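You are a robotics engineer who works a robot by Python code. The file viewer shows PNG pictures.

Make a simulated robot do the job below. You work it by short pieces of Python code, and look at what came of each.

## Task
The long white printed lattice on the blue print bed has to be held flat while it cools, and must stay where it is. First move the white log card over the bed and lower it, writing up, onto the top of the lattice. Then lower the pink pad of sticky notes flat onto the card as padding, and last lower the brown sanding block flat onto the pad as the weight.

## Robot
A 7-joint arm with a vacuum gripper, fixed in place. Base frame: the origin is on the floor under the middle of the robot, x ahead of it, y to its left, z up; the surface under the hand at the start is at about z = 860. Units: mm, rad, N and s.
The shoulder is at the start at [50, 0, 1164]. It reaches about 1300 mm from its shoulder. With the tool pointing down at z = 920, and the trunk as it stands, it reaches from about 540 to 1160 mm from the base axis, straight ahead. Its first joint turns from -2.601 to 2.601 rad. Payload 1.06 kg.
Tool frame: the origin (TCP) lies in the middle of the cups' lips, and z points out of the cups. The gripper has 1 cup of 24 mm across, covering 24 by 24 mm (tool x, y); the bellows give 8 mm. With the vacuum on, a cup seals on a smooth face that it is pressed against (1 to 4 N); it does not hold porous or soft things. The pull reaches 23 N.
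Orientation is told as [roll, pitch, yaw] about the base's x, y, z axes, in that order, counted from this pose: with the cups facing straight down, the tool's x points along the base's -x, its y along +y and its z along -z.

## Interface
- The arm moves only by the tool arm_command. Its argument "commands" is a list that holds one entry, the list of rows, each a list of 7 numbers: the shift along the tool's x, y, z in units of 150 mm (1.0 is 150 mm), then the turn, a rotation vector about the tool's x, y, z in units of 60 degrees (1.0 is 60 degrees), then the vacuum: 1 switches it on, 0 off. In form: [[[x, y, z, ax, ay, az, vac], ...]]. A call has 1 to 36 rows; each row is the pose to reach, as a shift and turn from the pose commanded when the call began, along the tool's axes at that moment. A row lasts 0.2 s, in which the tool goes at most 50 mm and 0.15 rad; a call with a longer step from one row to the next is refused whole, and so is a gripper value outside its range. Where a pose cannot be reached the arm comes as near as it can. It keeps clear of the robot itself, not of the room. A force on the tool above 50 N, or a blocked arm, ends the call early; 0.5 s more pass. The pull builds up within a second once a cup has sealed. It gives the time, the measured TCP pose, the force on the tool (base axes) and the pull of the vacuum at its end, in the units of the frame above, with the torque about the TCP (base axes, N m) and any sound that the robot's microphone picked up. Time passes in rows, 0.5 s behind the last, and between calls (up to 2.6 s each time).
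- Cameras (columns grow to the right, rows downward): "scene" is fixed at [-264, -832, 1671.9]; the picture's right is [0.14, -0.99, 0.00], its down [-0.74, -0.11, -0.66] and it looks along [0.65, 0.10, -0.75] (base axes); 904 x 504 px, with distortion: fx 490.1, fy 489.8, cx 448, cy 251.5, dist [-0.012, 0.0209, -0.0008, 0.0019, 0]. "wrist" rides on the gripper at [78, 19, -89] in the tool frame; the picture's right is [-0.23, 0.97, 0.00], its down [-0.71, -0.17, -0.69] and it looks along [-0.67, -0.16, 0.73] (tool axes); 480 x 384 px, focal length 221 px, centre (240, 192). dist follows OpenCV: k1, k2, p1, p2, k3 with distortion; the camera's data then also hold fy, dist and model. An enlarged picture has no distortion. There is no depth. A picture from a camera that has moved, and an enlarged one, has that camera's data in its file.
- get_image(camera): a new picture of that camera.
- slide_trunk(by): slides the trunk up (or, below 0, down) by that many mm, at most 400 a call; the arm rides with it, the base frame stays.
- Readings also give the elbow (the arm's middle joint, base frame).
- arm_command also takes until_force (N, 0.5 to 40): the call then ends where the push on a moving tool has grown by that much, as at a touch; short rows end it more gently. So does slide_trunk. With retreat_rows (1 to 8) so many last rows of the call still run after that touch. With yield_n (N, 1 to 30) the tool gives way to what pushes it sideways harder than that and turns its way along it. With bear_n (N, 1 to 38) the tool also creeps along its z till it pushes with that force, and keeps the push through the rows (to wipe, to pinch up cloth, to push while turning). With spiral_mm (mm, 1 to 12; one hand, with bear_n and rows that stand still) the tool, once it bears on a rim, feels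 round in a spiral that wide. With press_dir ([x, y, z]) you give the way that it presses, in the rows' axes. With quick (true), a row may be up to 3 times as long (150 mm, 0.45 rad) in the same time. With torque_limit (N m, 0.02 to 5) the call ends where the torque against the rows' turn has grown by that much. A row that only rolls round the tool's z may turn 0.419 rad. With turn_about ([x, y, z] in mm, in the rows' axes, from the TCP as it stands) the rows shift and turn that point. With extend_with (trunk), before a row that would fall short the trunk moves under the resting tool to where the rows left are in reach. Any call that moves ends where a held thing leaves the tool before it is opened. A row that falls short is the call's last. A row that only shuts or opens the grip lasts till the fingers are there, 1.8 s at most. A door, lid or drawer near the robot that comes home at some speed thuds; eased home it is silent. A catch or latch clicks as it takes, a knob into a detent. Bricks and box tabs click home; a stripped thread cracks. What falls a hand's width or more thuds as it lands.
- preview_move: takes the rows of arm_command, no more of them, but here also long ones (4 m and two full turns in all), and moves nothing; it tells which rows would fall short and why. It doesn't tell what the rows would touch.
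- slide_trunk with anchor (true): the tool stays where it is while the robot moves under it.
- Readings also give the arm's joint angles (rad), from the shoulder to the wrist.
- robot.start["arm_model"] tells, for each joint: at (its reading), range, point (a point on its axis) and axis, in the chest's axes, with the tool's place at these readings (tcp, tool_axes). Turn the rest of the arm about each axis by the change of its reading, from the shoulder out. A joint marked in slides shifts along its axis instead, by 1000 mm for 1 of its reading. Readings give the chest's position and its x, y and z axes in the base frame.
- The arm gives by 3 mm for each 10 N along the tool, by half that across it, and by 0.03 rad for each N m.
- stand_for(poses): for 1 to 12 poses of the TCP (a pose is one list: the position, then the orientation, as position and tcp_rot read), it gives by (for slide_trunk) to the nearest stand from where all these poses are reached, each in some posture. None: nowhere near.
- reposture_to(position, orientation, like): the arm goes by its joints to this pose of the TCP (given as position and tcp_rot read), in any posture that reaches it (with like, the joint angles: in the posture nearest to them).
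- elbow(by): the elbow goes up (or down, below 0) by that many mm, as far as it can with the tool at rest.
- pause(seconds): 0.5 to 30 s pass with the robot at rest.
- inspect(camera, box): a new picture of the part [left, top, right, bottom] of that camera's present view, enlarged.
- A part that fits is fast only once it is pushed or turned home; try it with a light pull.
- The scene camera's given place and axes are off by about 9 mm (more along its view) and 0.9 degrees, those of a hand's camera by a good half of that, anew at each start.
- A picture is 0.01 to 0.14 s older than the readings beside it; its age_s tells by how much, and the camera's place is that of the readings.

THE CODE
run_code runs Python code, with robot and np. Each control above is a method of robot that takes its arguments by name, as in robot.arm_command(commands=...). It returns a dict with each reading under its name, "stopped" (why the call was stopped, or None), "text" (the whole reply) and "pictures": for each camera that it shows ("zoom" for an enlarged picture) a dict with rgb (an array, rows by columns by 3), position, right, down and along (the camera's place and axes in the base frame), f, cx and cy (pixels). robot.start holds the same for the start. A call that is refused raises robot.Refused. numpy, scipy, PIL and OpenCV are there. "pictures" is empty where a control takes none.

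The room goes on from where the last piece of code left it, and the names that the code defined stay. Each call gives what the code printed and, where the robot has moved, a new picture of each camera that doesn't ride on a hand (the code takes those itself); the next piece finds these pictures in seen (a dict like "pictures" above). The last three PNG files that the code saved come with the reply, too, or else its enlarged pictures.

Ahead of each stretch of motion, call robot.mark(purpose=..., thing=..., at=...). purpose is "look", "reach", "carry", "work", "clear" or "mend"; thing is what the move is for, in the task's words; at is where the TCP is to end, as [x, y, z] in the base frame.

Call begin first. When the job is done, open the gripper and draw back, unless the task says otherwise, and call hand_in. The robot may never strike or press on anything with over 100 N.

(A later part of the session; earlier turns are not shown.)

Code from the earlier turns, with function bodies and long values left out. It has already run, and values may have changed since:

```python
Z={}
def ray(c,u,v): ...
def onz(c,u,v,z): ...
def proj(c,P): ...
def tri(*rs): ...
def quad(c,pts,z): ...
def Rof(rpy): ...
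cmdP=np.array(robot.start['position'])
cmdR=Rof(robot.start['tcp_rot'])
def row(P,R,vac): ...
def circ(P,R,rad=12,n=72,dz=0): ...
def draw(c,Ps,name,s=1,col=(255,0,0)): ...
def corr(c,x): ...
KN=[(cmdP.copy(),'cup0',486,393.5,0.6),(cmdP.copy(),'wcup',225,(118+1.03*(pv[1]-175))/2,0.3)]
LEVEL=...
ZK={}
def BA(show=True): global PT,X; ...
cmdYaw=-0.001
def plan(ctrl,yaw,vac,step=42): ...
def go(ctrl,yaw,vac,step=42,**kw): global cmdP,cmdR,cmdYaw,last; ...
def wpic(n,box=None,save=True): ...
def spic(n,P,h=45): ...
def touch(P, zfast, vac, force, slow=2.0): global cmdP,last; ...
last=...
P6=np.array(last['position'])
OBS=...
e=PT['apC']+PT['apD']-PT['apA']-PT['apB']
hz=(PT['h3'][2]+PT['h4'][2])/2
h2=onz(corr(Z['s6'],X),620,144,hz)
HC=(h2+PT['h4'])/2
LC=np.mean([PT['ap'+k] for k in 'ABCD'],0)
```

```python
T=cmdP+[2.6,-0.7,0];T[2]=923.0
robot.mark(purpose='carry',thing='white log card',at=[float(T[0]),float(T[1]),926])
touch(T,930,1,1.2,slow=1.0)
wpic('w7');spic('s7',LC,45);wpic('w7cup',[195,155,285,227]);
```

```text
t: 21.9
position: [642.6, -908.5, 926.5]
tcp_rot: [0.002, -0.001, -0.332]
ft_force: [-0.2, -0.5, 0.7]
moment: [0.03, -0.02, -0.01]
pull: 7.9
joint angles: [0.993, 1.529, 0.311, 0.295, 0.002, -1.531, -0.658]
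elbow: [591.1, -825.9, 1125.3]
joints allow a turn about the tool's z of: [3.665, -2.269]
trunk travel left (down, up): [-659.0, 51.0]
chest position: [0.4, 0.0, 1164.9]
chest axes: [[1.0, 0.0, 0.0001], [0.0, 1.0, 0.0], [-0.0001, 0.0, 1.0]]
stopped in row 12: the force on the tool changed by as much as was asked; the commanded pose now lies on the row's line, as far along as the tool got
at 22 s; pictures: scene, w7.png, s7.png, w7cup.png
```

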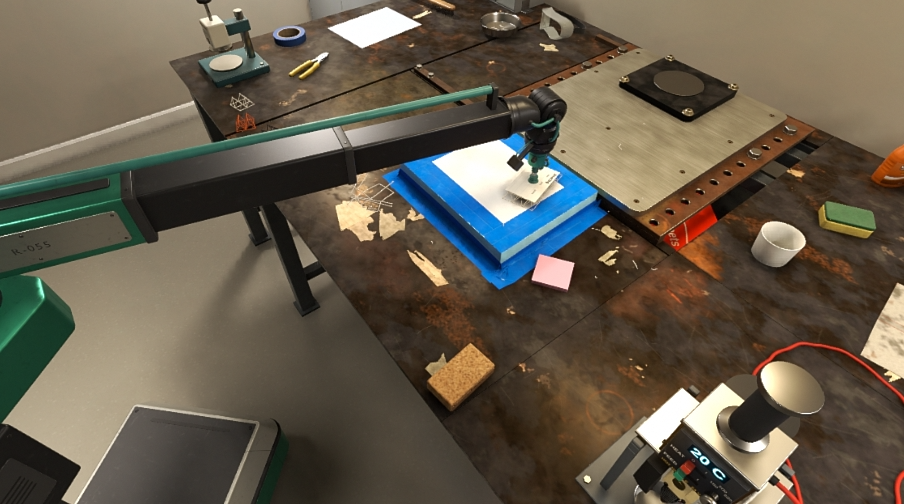

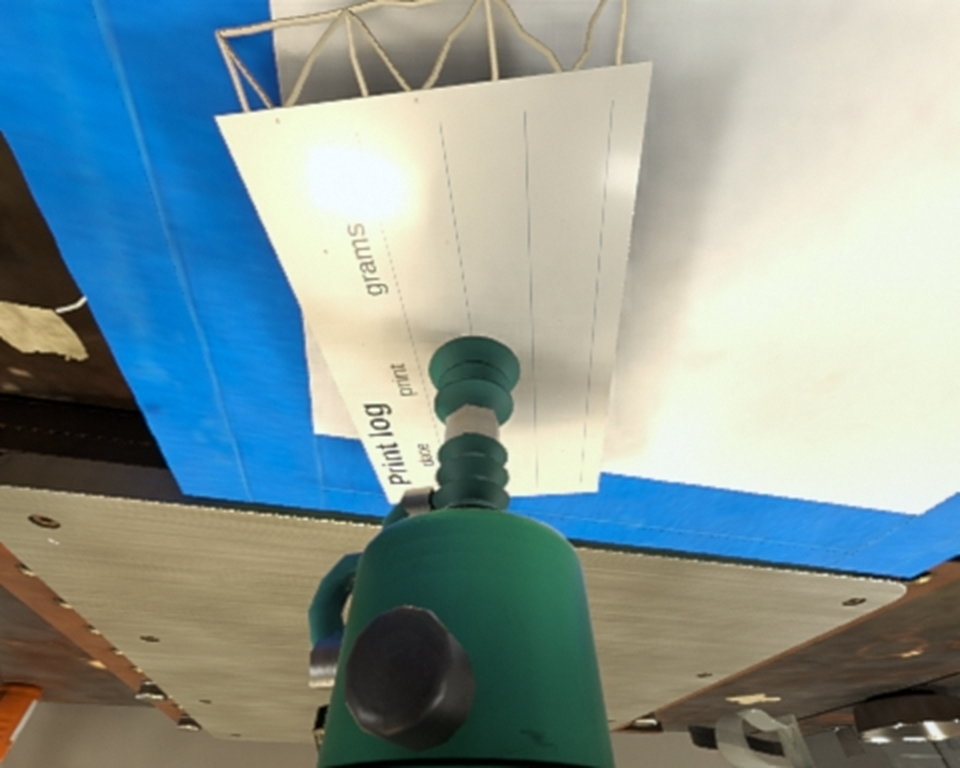

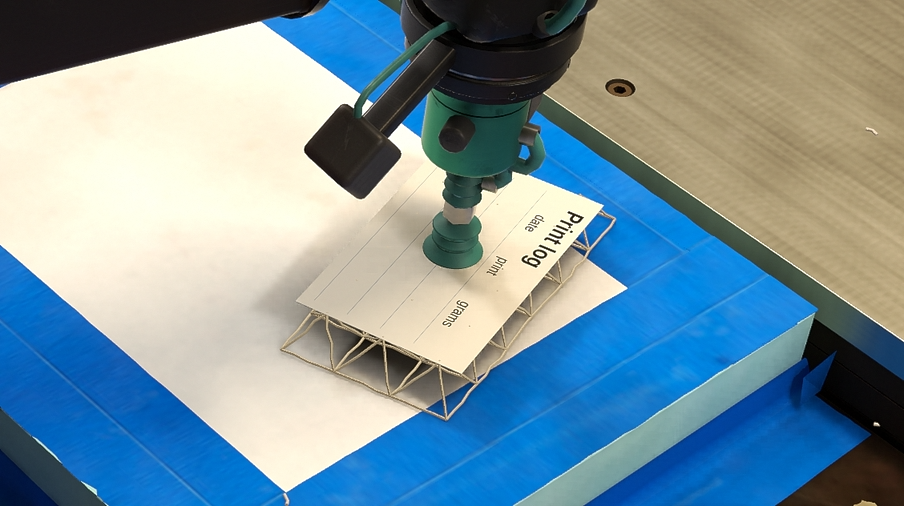

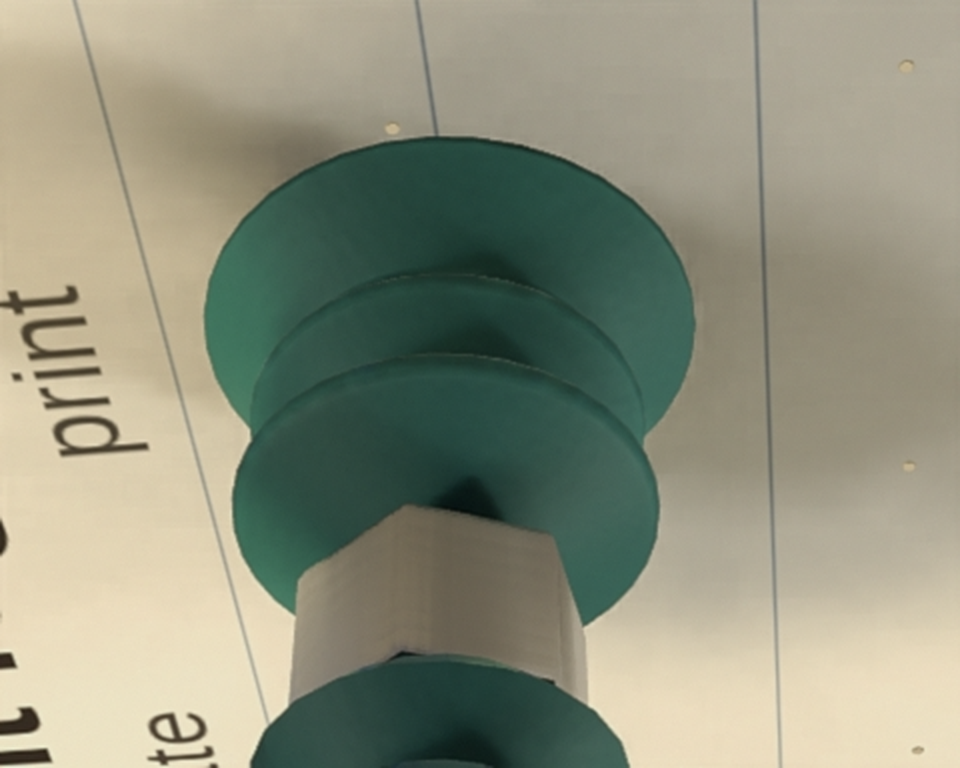

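```python
def release(thing,up=14):
    global cmdP,last
    robot.mark(purpose='clear',thing=thing,at=[float(v) for v in cmdP+[0,0,up]])
    rows=[row(cmdP+[0,0,d],cmdR,0) for d in (0,0,0,up*.25,up)]
    last=robot.arm_command(commands=[rows]);cmdP=cmdP+[0,0,up]
    print(last['position'],last['pull'],last['stopped'], [l for l in last['text'].split('\n') if 'sound' in l or 'heard' in l])
release('white log card')
assert last['pull']<1
PC=np.mean([PT['pad'+k] for k in '1234'],0);print(PC)
robot.mark(purpose='reach',thing='pink pad of sticky notes',at=[float(v) for v in PC])
go([[cmdP[0]-20,cmdP[1]-5,1010],[PC[0],PC[1],1020],[PC[0],PC[1],886]],cmdYaw,0,step=38)
wpic('w8');spic('s8',LC,45);spic('s8p',PC,45);
```

```text
[640.7, -909.1, 942.2] 0.1 None []
[ 422.02 -963.98  869.52]
t: 26.2
position: [420.4, -963.4, 885.3]
tcp_rot: [0.002, -0.001, -0.332]
ft_force: [0.1, -0.7, 0.1]
moment: [0.03, -0.01, 0.0]
pull: 0.1
joint angles: [1.204, 1.489, 0.284, 0.271, 0.0, -1.489, -0.869]
elbow: [383.0, -871.6, 1086.8]
joints allow a turn about the tool's z of: [3.84, -2.094]
trunk travel left (down, up): [-659.0, 51.0]
chest position: [0.4, -0.2, 1164.9]
chest axes: [[1.0, 0.0, 0.0001], [0.0, 1.0, 0.0002], [-0.0001, -0.0002, 1.0]]
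at 26 s; pictures: scene, w8.png, s8.png, s8p.png
```

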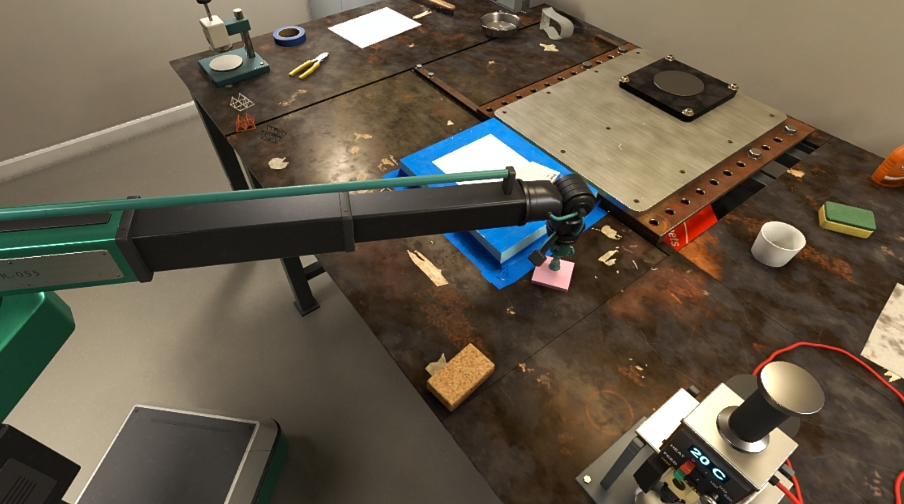

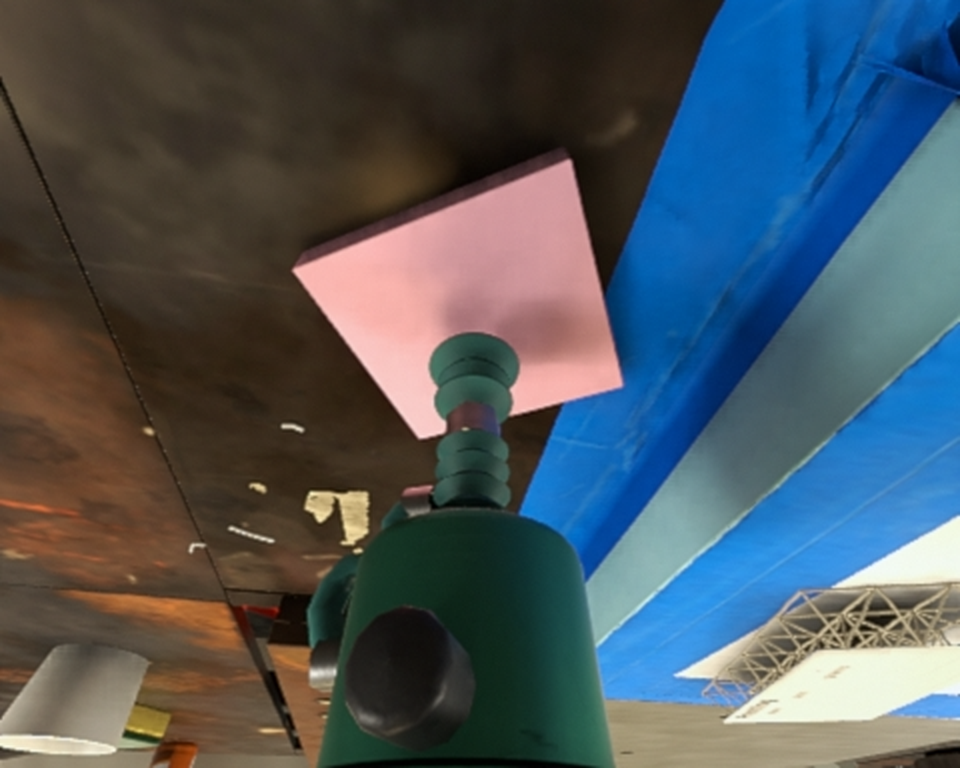

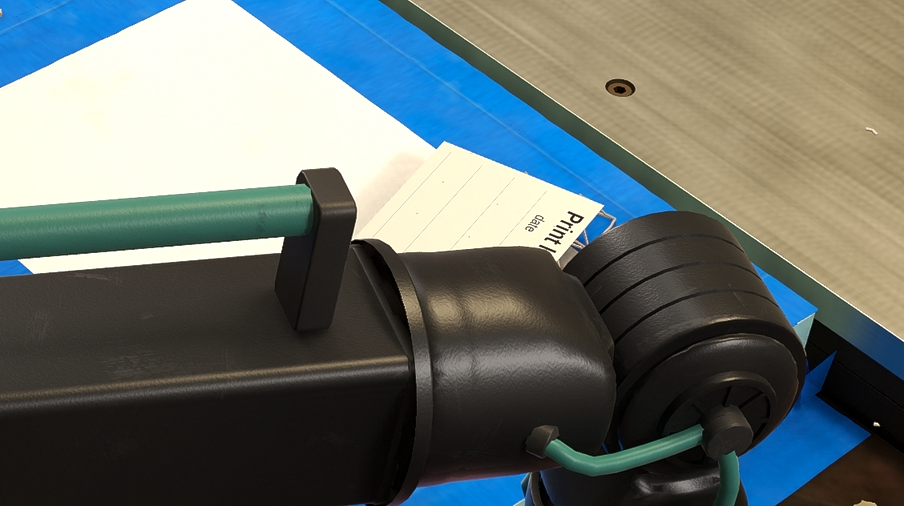

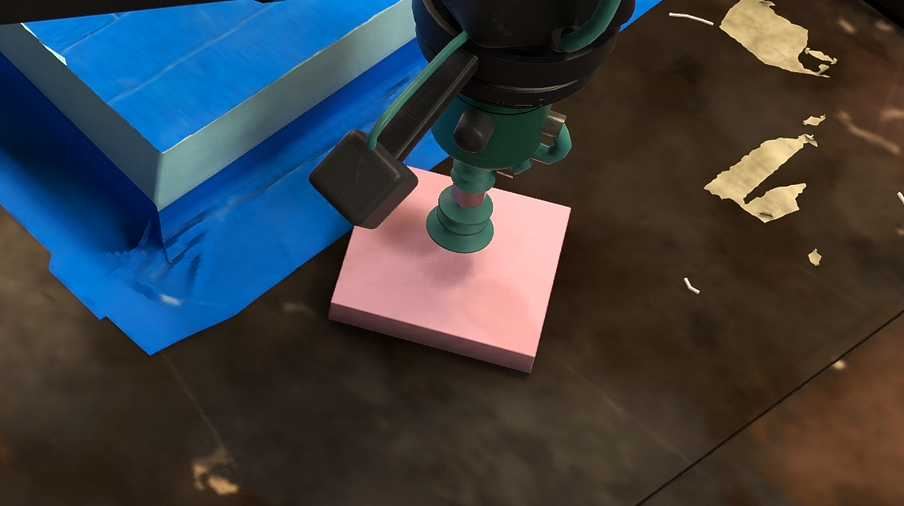

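```python
Q=quad(corr(Z['w8'],X),np.array([(622,386),(419,439),(292,270),(572,158)])/2,869.6)
pc=Q.mean(0); assert np.linalg.norm(pc-PC)<5
T=(pc+PC)/2+(cmdP-last['position'])*0.5
robot.mark(purpose='reach',thing='pink pad of sticky notes',at=[float(v) for v in PC])
touch([T[0],T[1],862],875,0,2.5)
c=wpic('w9')
patch=c['rgb'][140:160,225:255].mean((0,1));print(patch)
if patch[0]>120 and patch[0]>patch[1]*1.2 and last['stopped']:
    last=robot.arm_command(commands=[[[0,0,0,0,0,0,1]]*2]);print(last['text'])
    Pg=np.array(last['position']);wpic('w9')
```

```text
ctr [ 421.75 -963.84  869.6 ] len [75.3  75.24 75.91 75.1 ] ang [-101.08  168.56   78.81  -11.9 ]
t: 28.7
position: [421.3, -964.0, 866.6]
tcp_rot: [0.002, -0.001, -0.332]
ft_force: [1.0, -0.1, 2.3]
moment: [0.0, 0.03, 0.04]
pull: 0.0
joint angles: [1.203, 1.47, 0.286, 0.272, 0.0, -1.471, -0.867]
elbow: [387.0, -872.8, 1069.3]
joints allow a turn about the tool's z of: [3.84, -2.094]
trunk travel left (down, up): [-659.0, 51.0]
chest position: [0.4, 0.0, 1164.9]
chest axes: [[1.0, 0.0001, 0.0001], [-0.0001, 1.0, -0.0001], [-0.0001, 0.0001, 1.0]]
stopped in row 10: the force on the tool changed by as much as was asked; the commanded pose now lies on the row's line, as far along as the tool got
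[201.95 145.56 150.42]
t: 29.6
position: [420.8, -964.2, 866.2]
tcp_rot: [0.002, -0.001, -0.332]
ft_force: [-0.4, -0.8, 1.7]
mean force: [-0.36, 0.04, 2.04]
moment: [0.02, -0.01, 0.03]
pull: 22.8
joint angles: [1.203, 1.47, 0.286, 0.272, 0.002, -1.47, -0.867]
elbow: [387.0, -872.8, 1069.3]
joints allow a turn about the tool's z of: [3.84, -2.094]
trunk travel left (down, up): [-659.0, 51.0]
chest position: [0.3, 0.1, 1164.9]
chest axes: [[1.0, -0.0001, 0.0002], [0.0001, 1.0, -0.0001], [-0.0002, 0.0001, 1.0]]
at 30 s; pictures: scene, w9.png
```

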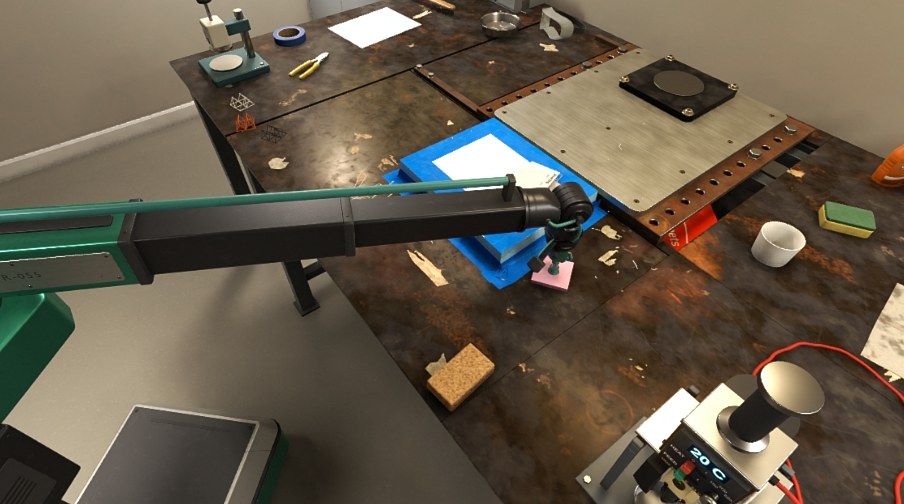

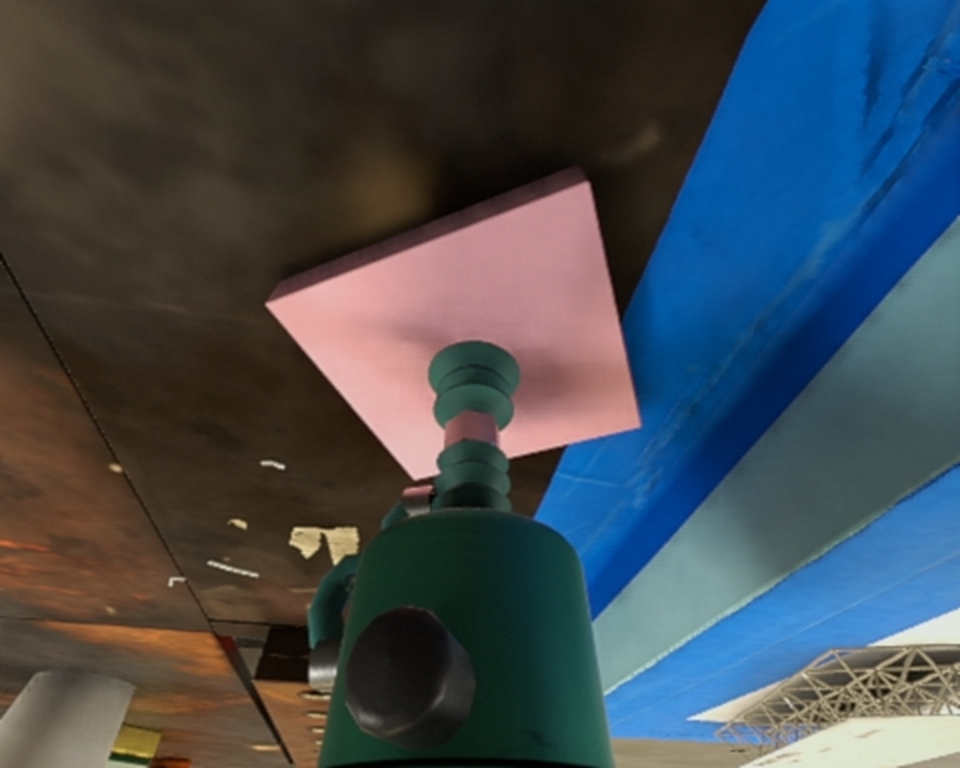

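```python
robot.mark(purpose='carry',thing='pink pad of sticky notes',at=[float(LC[0]),float(LC[1]),936])
go([[cmdP[0],cmdP[1],1010],[600,-920,1030],[LC[0]-0.5,LC[1],958]],cmdYaw-0.256,1,step=34)
wpic('w10');spic('s10',LC,45);wpic('w10cup',[195,155,285,227]);
```

```text
t: 32.7
position: [640.8, -911.4, 960.0]
tcp_rot: [-0.001, -0.001, -0.587]
ft_force: [0.5, 0.5, -0.6]
moment: [0.03, 0.01, 0.0]
pull: 22.9
joint angles: [0.995, 1.56, 0.309, 0.297, -0.002, -1.56, -0.407]
elbow: [586.0, -825.1, 1153.6]
joints allow a turn about the tool's z of: [3.316, -2.443]
trunk travel left (down, up): [-659.0, 51.0]
chest position: [0.4, 0.0, 1164.9]
chest axes: [[1.0, 0.0, 0.0001], [0.0, 1.0, 0.0], [-0.0001, 0.0, 1.0]]
at 33 s; pictures: scene, w10.png, s10.png, w10cup.png
```

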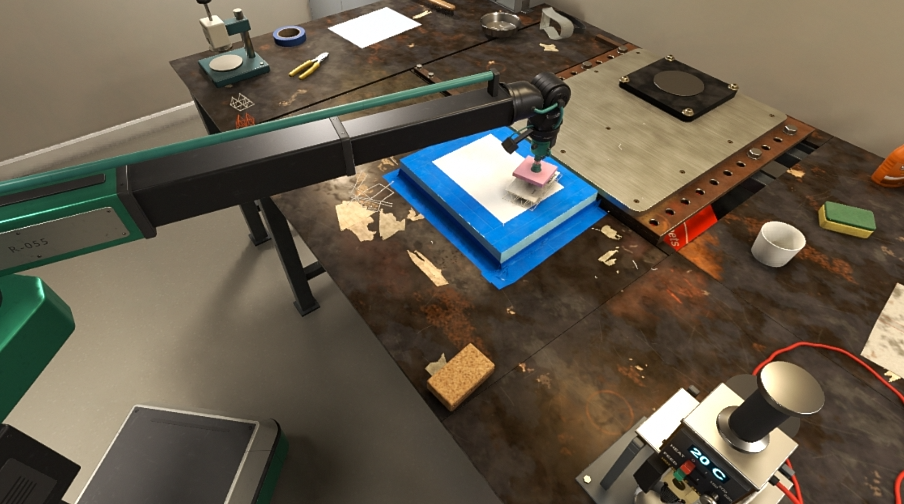

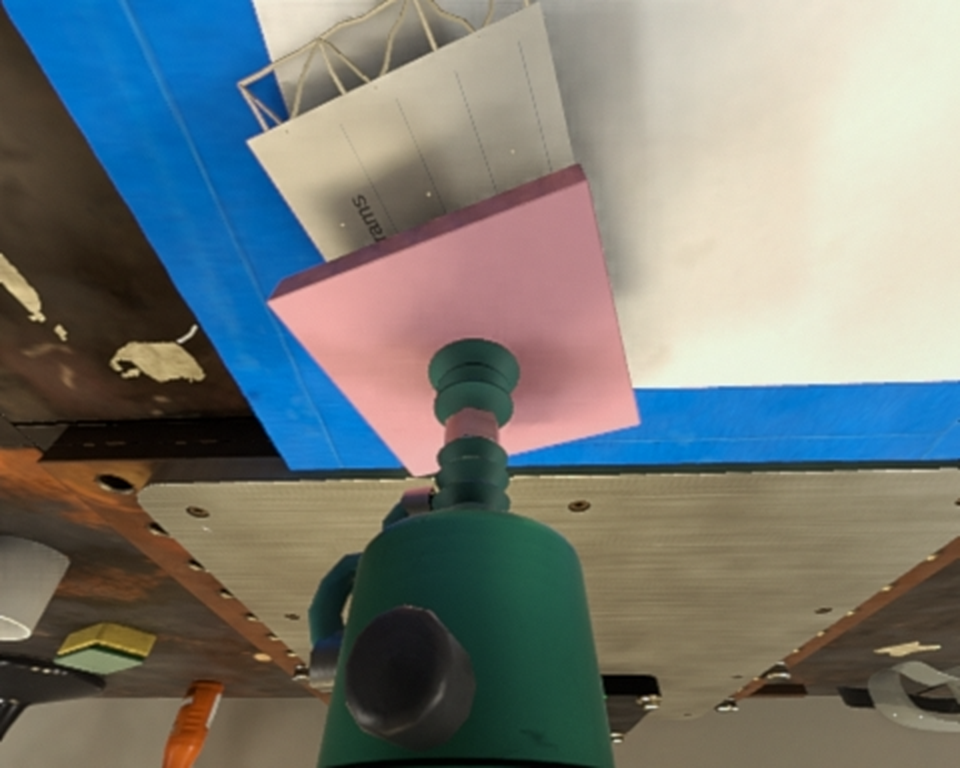

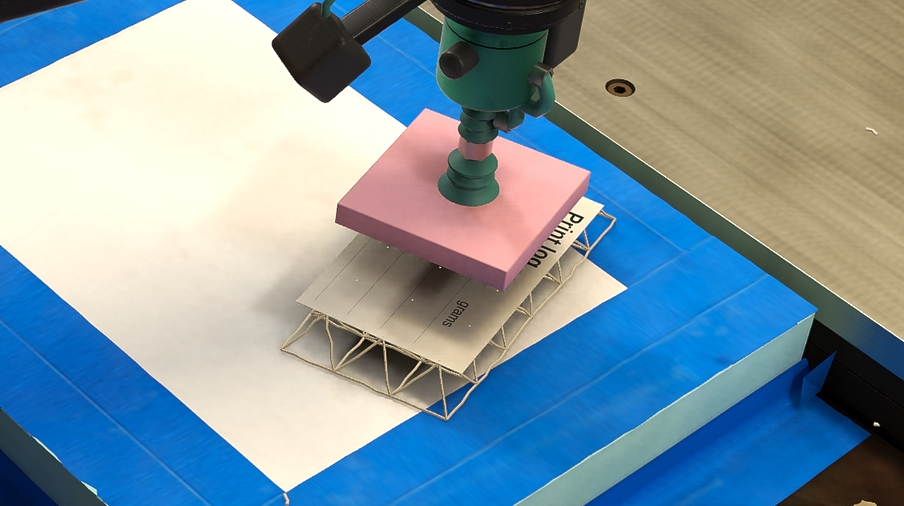

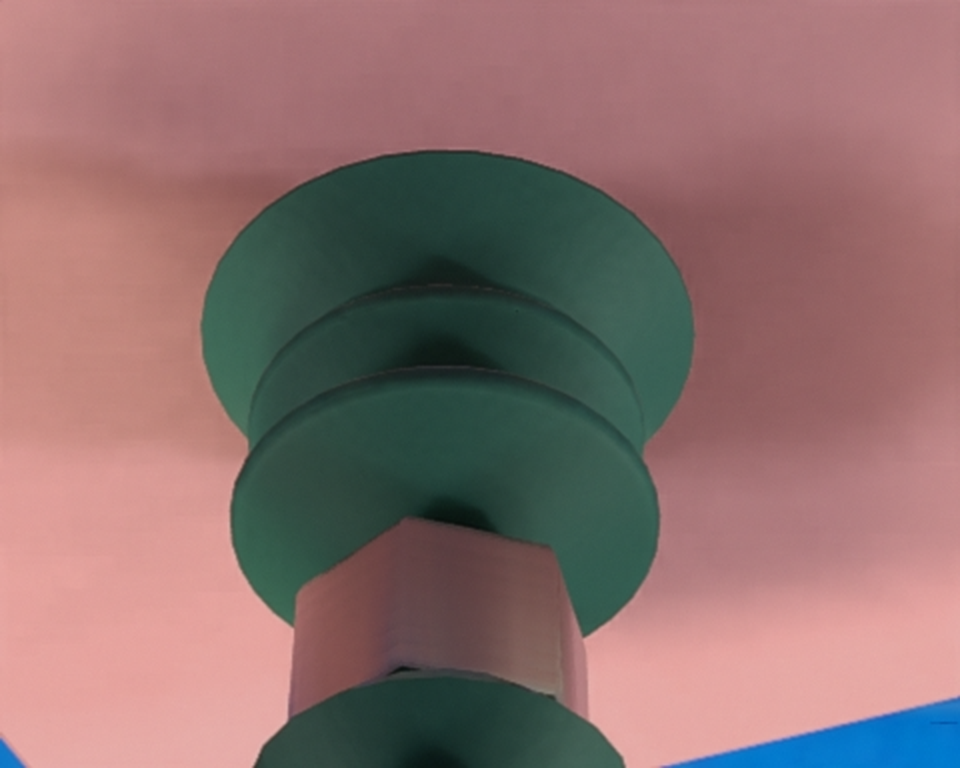

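```python
Qs=quad(corr(Z['s10'],X),[(426,108),(591,172),(505,271),(337,204)],962.6)
Qw=quad(corr(Z['w10'],X),np.array([(640,424),(414,478),(267,302),(588,180)])/2,962.6)
d=LC-(Qs.mean(0)+Qw.mean(0))/2;print(d)
assert np.linalg.norm(d[:2])<5
T=cmdP+[d[0],d[1],0];T[2]=930.5
robot.mark(purpose='carry',thing='pink pad of sticky notes',at=[float(T[0]),float(T[1]),935])
touch(T,938,1,1.3,slow=1.0)
wpic('w11');spic('s11',LC,45);
```

```text
ctr [ 638.81 -908.69  962.6 ] len [75.17 74.88 74.29 75.66] ang [-115.7   153.22   64.92  -26.11]
ctr [ 640.91 -909.92  962.6 ] len [75.98 75.78 75.58 74.97] ang [-115.22  153.83   64.17  -25.86]
[  0.41  -0.66 -35.72]
t: 34.9
position: [640.6, -911.2, 936.5]
tcp_rot: [-0.001, -0.001, -0.587]
ft_force: [0.2, 0.4, 0.9]
moment: [-0.02, -0.03, 0.02]
pull: 23.0
joint angles: [0.997, 1.538, 0.309, 0.297, 0.0, -1.538, -0.408]
elbow: [587.2, -826.8, 1131.0]
joints allow a turn about the tool's z of: [3.316, -2.443]
trunk travel left (down, up): [-659.0, 51.0]
chest position: [0.4, 0.0, 1164.9]
chest axes: [[1.0, 0.0, 0.0001], [0.0, 1.0, 0.0], [-0.0001, 0.0, 1.0]]
stopped in row 9: the force on the tool changed by as much as was asked; the commanded pose now lies on the row's line, as far along as the tool got
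at 35 s; pictures: scene, w11.png, s11.png
```

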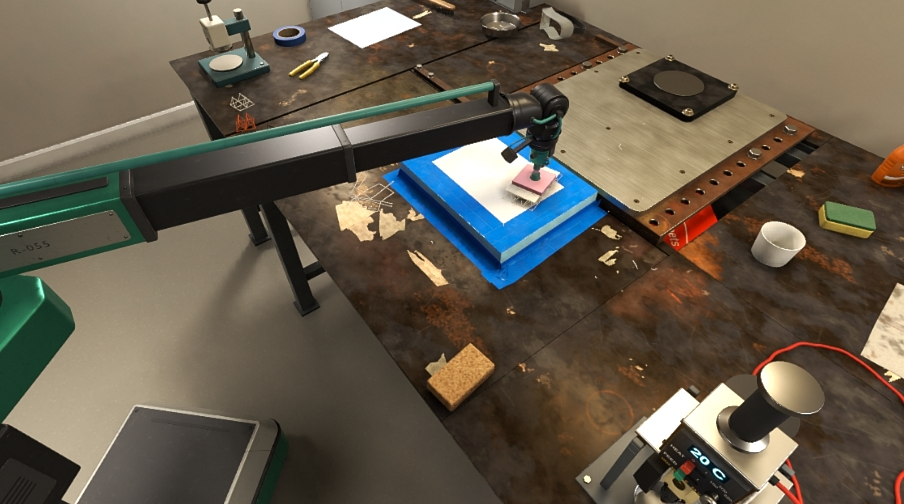

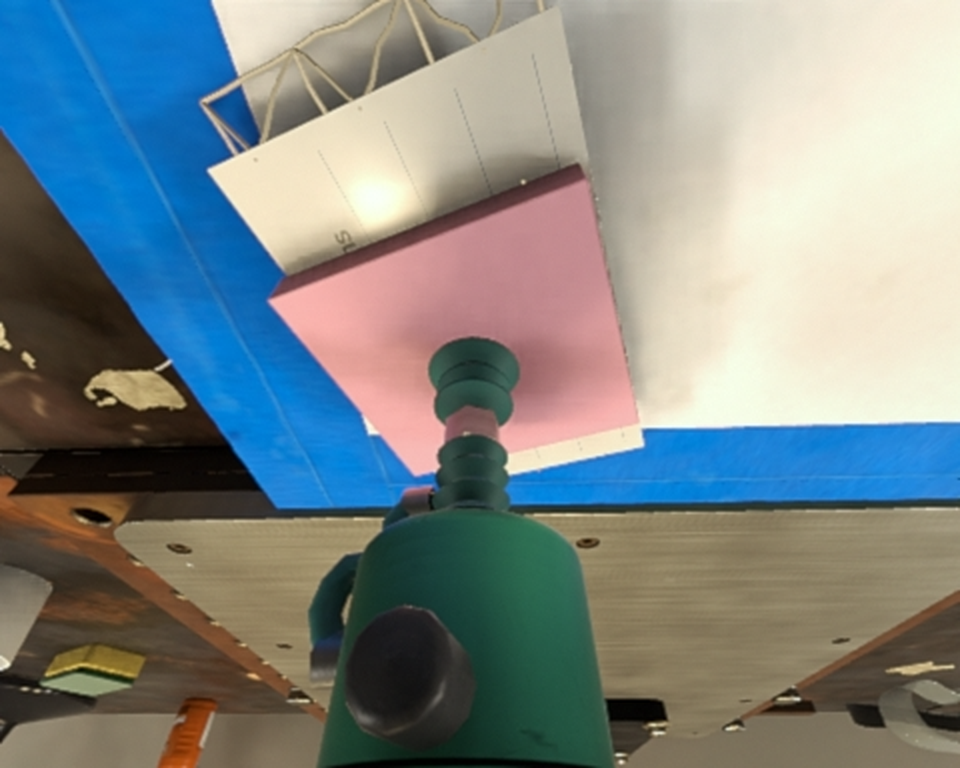

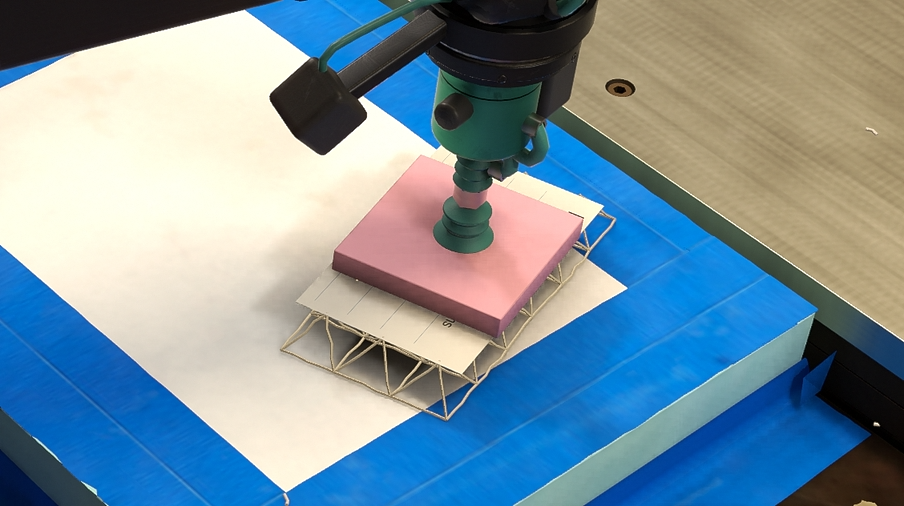

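```python
cb=corr(Z['block'],X);cw=corr(Z['w1blk'],X)
print(tri(ray(cb,499,48),ray(cw,693/2,688/2)),tri(ray(cb,643,178),ray(cw,474/2,610/2)))
hb=np.mean([tri(ray(cb,499,48),ray(cw,693/2,688/2))[0][2],tri(ray(cb,643,178),ray(cw,474/2,610/2))[0][2]])
assert 878<hb<900
BC=quad(cb,[(499,47),(645,178),(388,425),(240,275)],hb).mean(0)
release('pink pad of sticky notes')
assert last['pull']<1
robot.mark(purpose='reach',thing='brown sanding block',at=[float(v) for v in BC])
go([[cmdP[0]-30,cmdP[1]+5,1020],[BC[0]+10,BC[1],1030],[BC[0],BC[1],hb+18]],cmdYaw,0,step=44)
wpic('w12');spic('s12',LC,45);spic('s12b',BC,50);
```

```text
(array([ 211.52, -810.96,  890.14]), [0.0, 0.0]) (array([ 175.39, -858.64,  887.29]), [0.4, 0.4])
ctr [ 150.25 -802.02  888.71] len [ 61.42 108.82  62.41 108.74] ang [-128.59  143.08   51.37  -37.44]
[640.0, -910.9, 949.2] 0.1 None []
t: 40.5
position: [148.9, -801.6, 904.9]
tcp_rot: [0.001, -0.001, -0.587]
ft_force: [0.5, -0.2, 0.5]
moment: [-0.03, 0.02, -0.01]
pull: 0.1
joint angles: [1.449, 1.491, 0.171, 0.159, 0.0, -1.489, -0.86]
elbow: [137.0, -700.2, 1108.4]
joints allow a turn about the tool's z of: [3.84, -2.094]
trunk travel left (down, up): [-659.0, 51.0]
chest position: [0.4, -0.1, 1164.9]
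chest axes: [[1.0, 0.0, 0.0], [0.0, 1.0, 0.0001], [0.0, -0.0001, 1.0]]
at 40 s; pictures: scene, w12.png, s12.png, s12b.png
```

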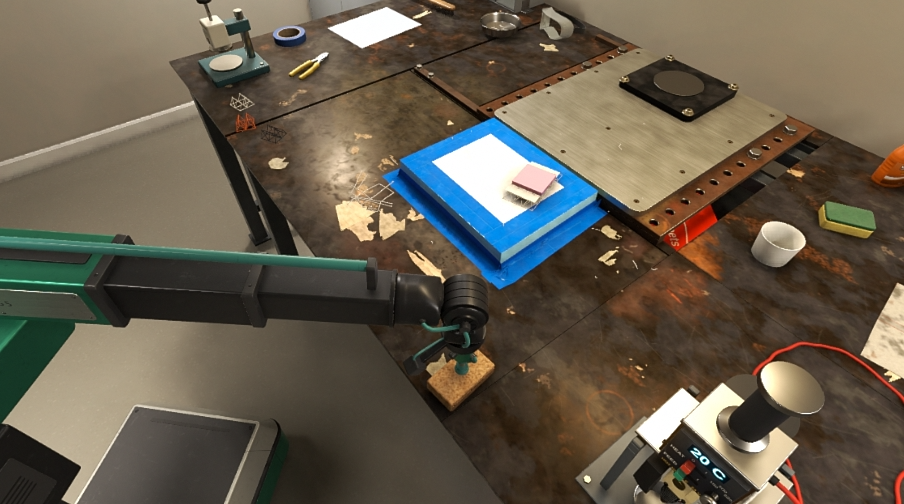

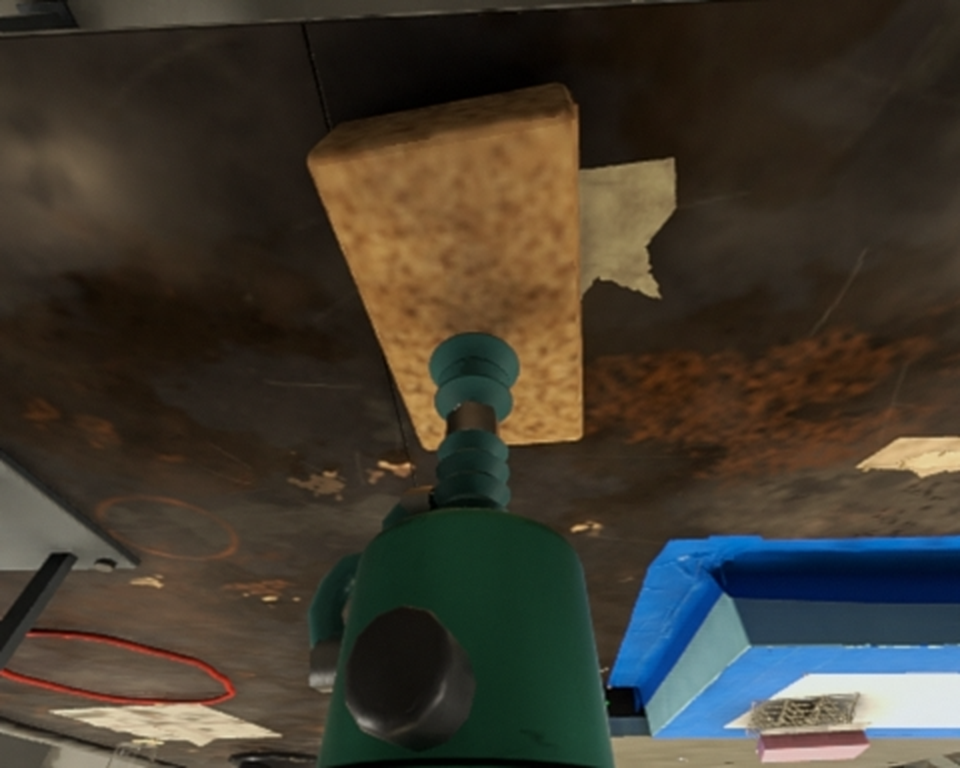

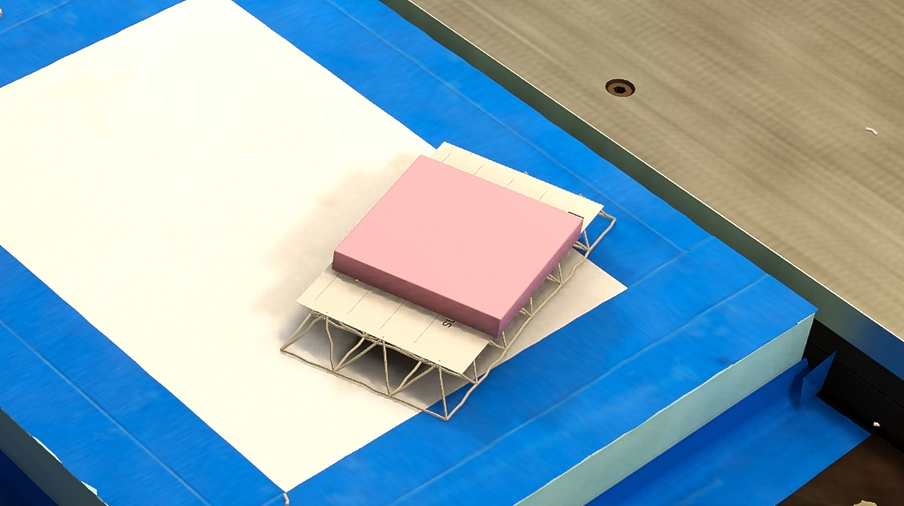

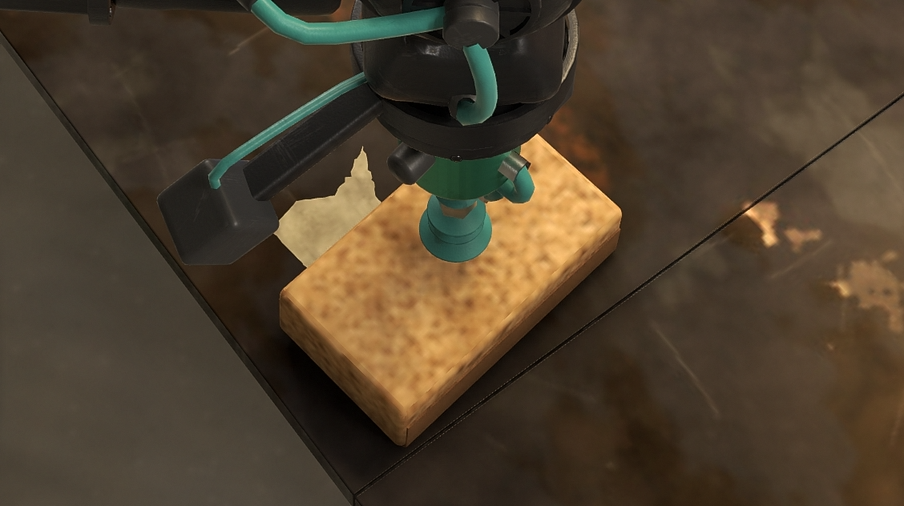

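```python
Q=quad(corr(Z['w12'],X),np.array([(583,440),(423,451),(306,162),(578,112)])/2,hb)
bc=Q.mean(0); assert np.linalg.norm(bc-BC)<6
T=(bc+BC)/2+(cmdP-last['position'])*0.7
robot.mark(purpose='reach',thing='brown sanding block',at=[float(v) for v in BC])
touch([T[0],T[1],881],896,0,2.8)
c=wpic('w13')
patch=c['rgb'][140:160,225:255].mean((0,1));print(patch)
if patch[0]>110 and patch[0]>patch[2]*1.5 and last['stopped']:
    last=robot.arm_command(commands=[[[0,0,0,0,0,0,1]]*2]);print(last['text'])
    Pg=np.array(last['position']);wpic('w13')
```

```text
ctr [ 150.79 -801.62  888.71] len [ 61.79 106.9   61.08 109.9 ] ang [-130.44  142.26   52.35  -37.41]
t: 42.8
position: [152.5, -803.1, 888.0]
tcp_rot: [0.001, -0.001, -0.587]
ft_force: [0.6, -0.4, 2.9]
moment: [0.05, -0.01, 0.01]
pull: 0.0
joint angles: [1.445, 1.468, 0.173, 0.161, 0.0, -1.468, -0.857]
elbow: [136.9, -702.8, 1090.1]
joints allow a turn about the tool's z of: [3.84, -2.094]
trunk travel left (down, up): [-659.0, 51.0]
chest position: [0.4, 0.1, 1164.9]
chest axes: [[1.0, 0.0, 0.0001], [0.0, 1.0, -0.0001], [-0.0001, 0.0001, 1.0]]
stopped in row 9: the force on the tool changed by as much as was asked; the commanded pose now lies on the row's line, as far along as the tool got
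[127.42  89.92  51.73]
t: 43.7
position: [152.4, -803.1, 888.3]
tcp_rot: [0.001, -0.001, -0.587]
ft_force: [0.0, -0.2, 1.2]
mean force: [0.23, -0.11, 1.5]
moment: [0.03, -0.03, -0.01]
pull: 23.3
joint angles: [1.445, 1.47, 0.173, 0.161, 0.0, -1.47, -0.857]
elbow: [136.3, -702.7, 1095.8]
joints allow a turn about the tool's z of: [3.84, -2.094]
trunk travel left (down, up): [-659.0, 51.0]
chest position: [0.4, 0.1, 1164.9]
chest axes: [[1.0, 0.0, 0.0001], [0.0, 1.0, -0.0001], [-0.0001, 0.0001, 1.0]]
at 44 s; pictures: scene, w13.png
```

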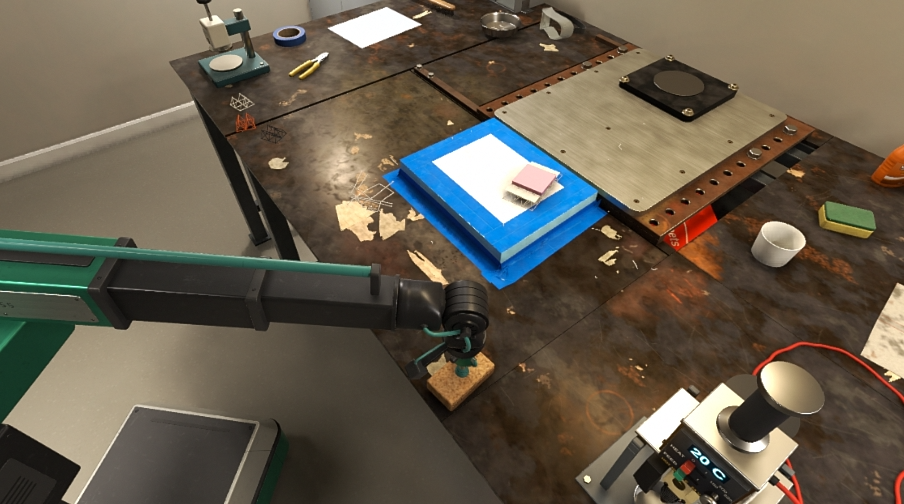

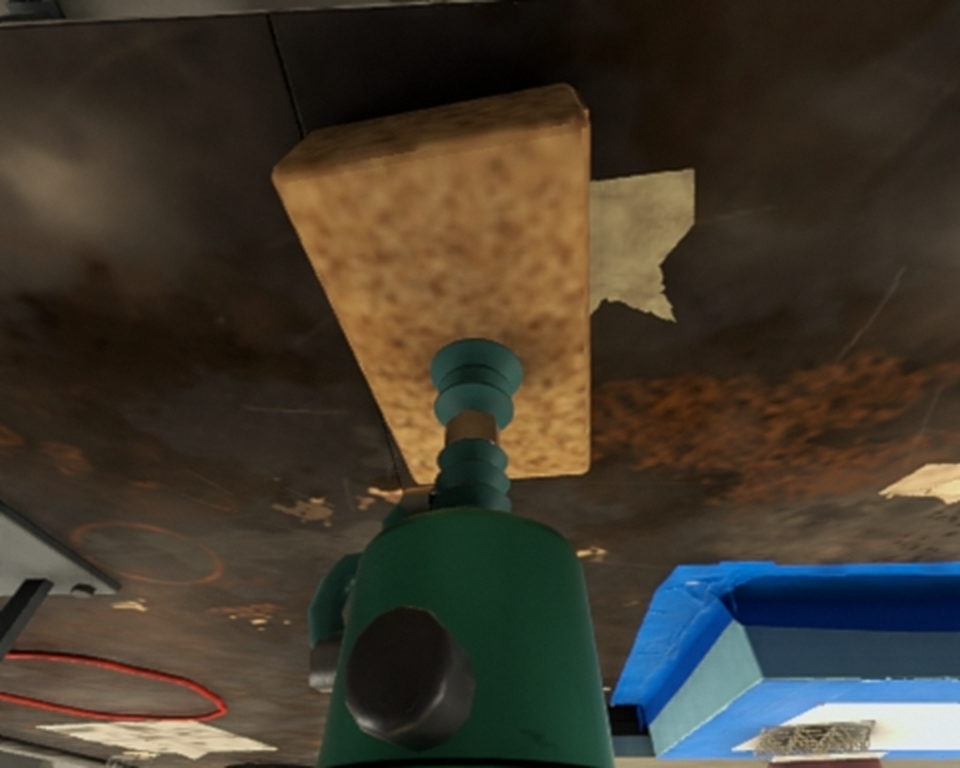

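```python
robot.mark(purpose='carry',thing='brown sanding block',at=[float(LC[0]),float(LC[1]),967])
go([[cmdP[0],cmdP[1],1030],[580,-898,1075],[LC[0]+2,LC[1]-0.5,989]],cmdYaw+0.2,1,step=38)
wpic('w14');spic('s14',LC,45);wpic('w14cup',[195,155,285,227]);
```

```text
t: 48.2
position: [641.3, -909.7, 990.4]
tcp_rot: [-0.003, -0.007, -0.395]
ft_force: [0.4, 0.3, -0.2]
moment: [0.02, -0.02, 0.03]
pull: 22.9
joint angles: [0.995, 1.588, 0.307, 0.297, 0.003, -1.583, -0.6]
elbow: [585.3, -826.1, 1180.0]
joints allow a turn about the tool's z of: [3.491, -2.269]
trunk travel left (down, up): [-659.0, 51.0]
chest position: [0.5, 0.0, 1164.9]
chest axes: [[1.0, 0.0, 0.0], [0.0, 1.0, 0.0], [0.0, 0.0, 1.0]]
at 48 s; pictures: scene, w14.png, s14.png, w14cup.png
```

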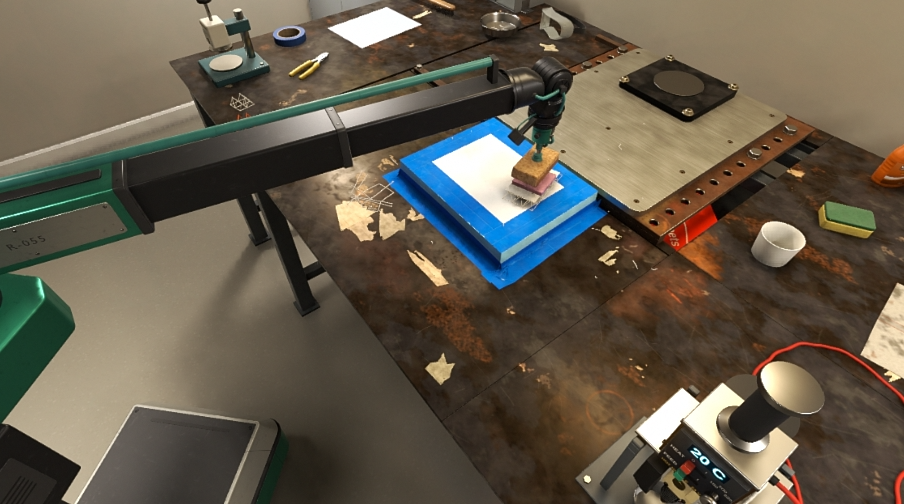

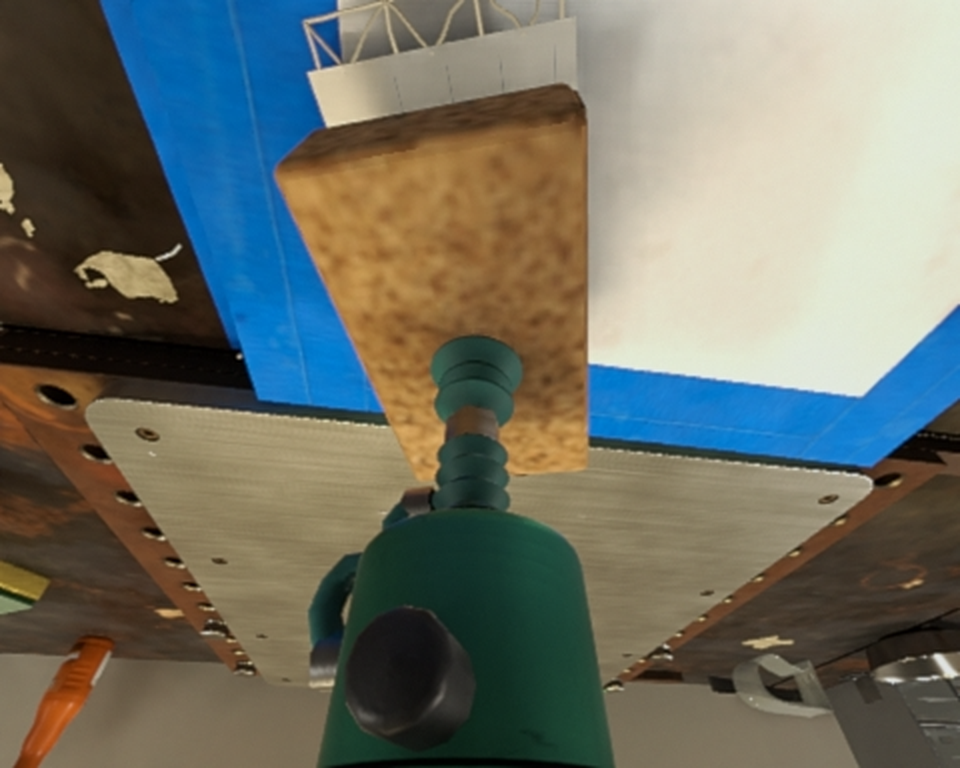

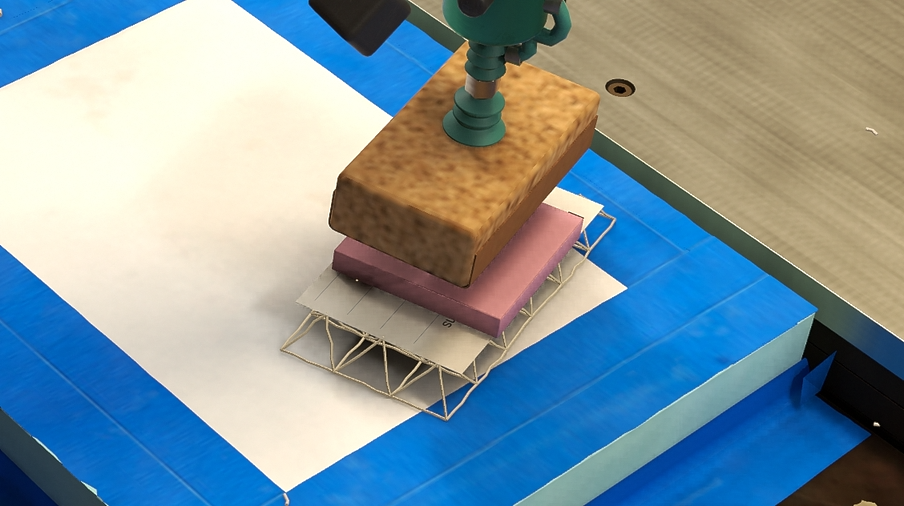

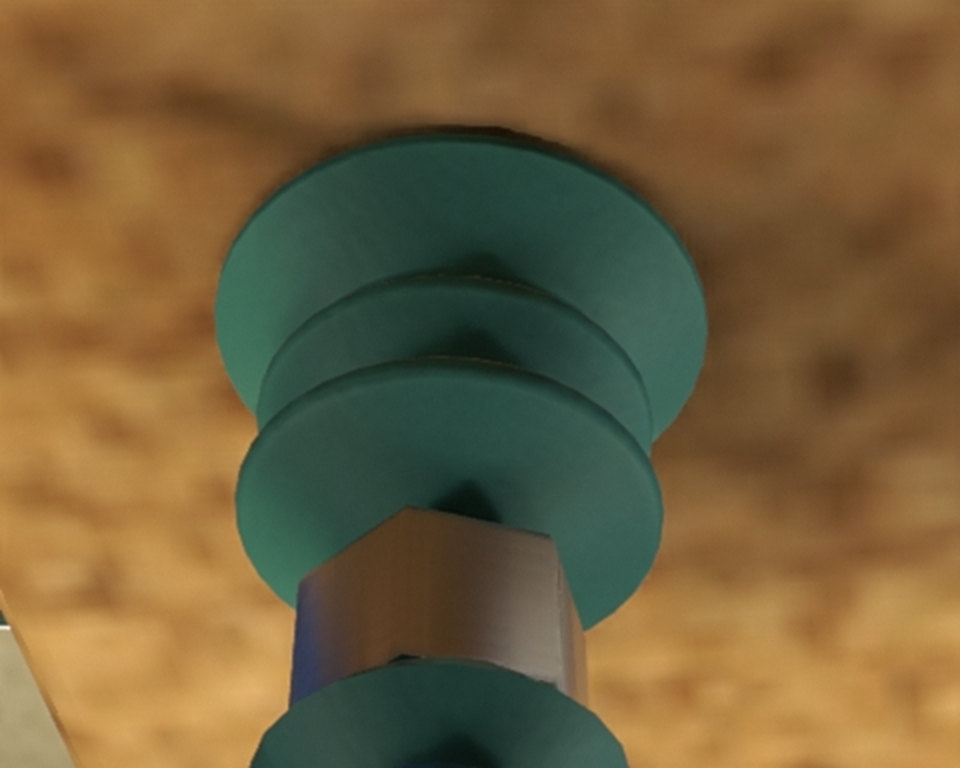

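```python
Qw=quad(corr(Z['w14'],X),np.array([(589,469),(419,481),(274,174),(587,119)])/2,990.5)
T=cmdP+[1.5,-1.0,0];T[2]=962.5
robot.mark(purpose='carry',thing='brown sanding block',at=[float(T[0]),float(T[1]),967])
touch(T,971,1,1.3,slow=1.0)
wpic('w15');spic('s15',LC,45);
```

```text
ctr [ 639.17 -907.07  990.5 ] len [ 59.17 104.73  59.29 106.49] ang [-118.63  153.9    63.07  -26.19]
t: 51.2
position: [642.0, -909.7, 967.8]
tcp_rot: [-0.003, -0.007, -0.395]
ft_force: [-0.1, -0.2, 0.4]
moment: [0.03, 0.02, 0.0]
pull: 22.8
joint angles: [0.995, 1.567, 0.307, 0.298, 0.002, -1.56, -0.6]
elbow: [588.7, -823.0, 1161.1]
joints allow a turn about the tool's z of: [3.491, -2.269]
trunk travel left (down, up): [-659.0, 51.0]
chest position: [0.4, 0.1, 1164.9]
chest axes: [[1.0, 0.0, 0.0001], [0.0, 1.0, -0.0001], [-0.0001, 0.0001, 1.0]]
stopped in row 12: the force on the tool changed by as much as was asked; the commanded pose now lies on the row's line, as far along as the tool got
at 51 s; pictures: scene, w15.png, s15.png
```

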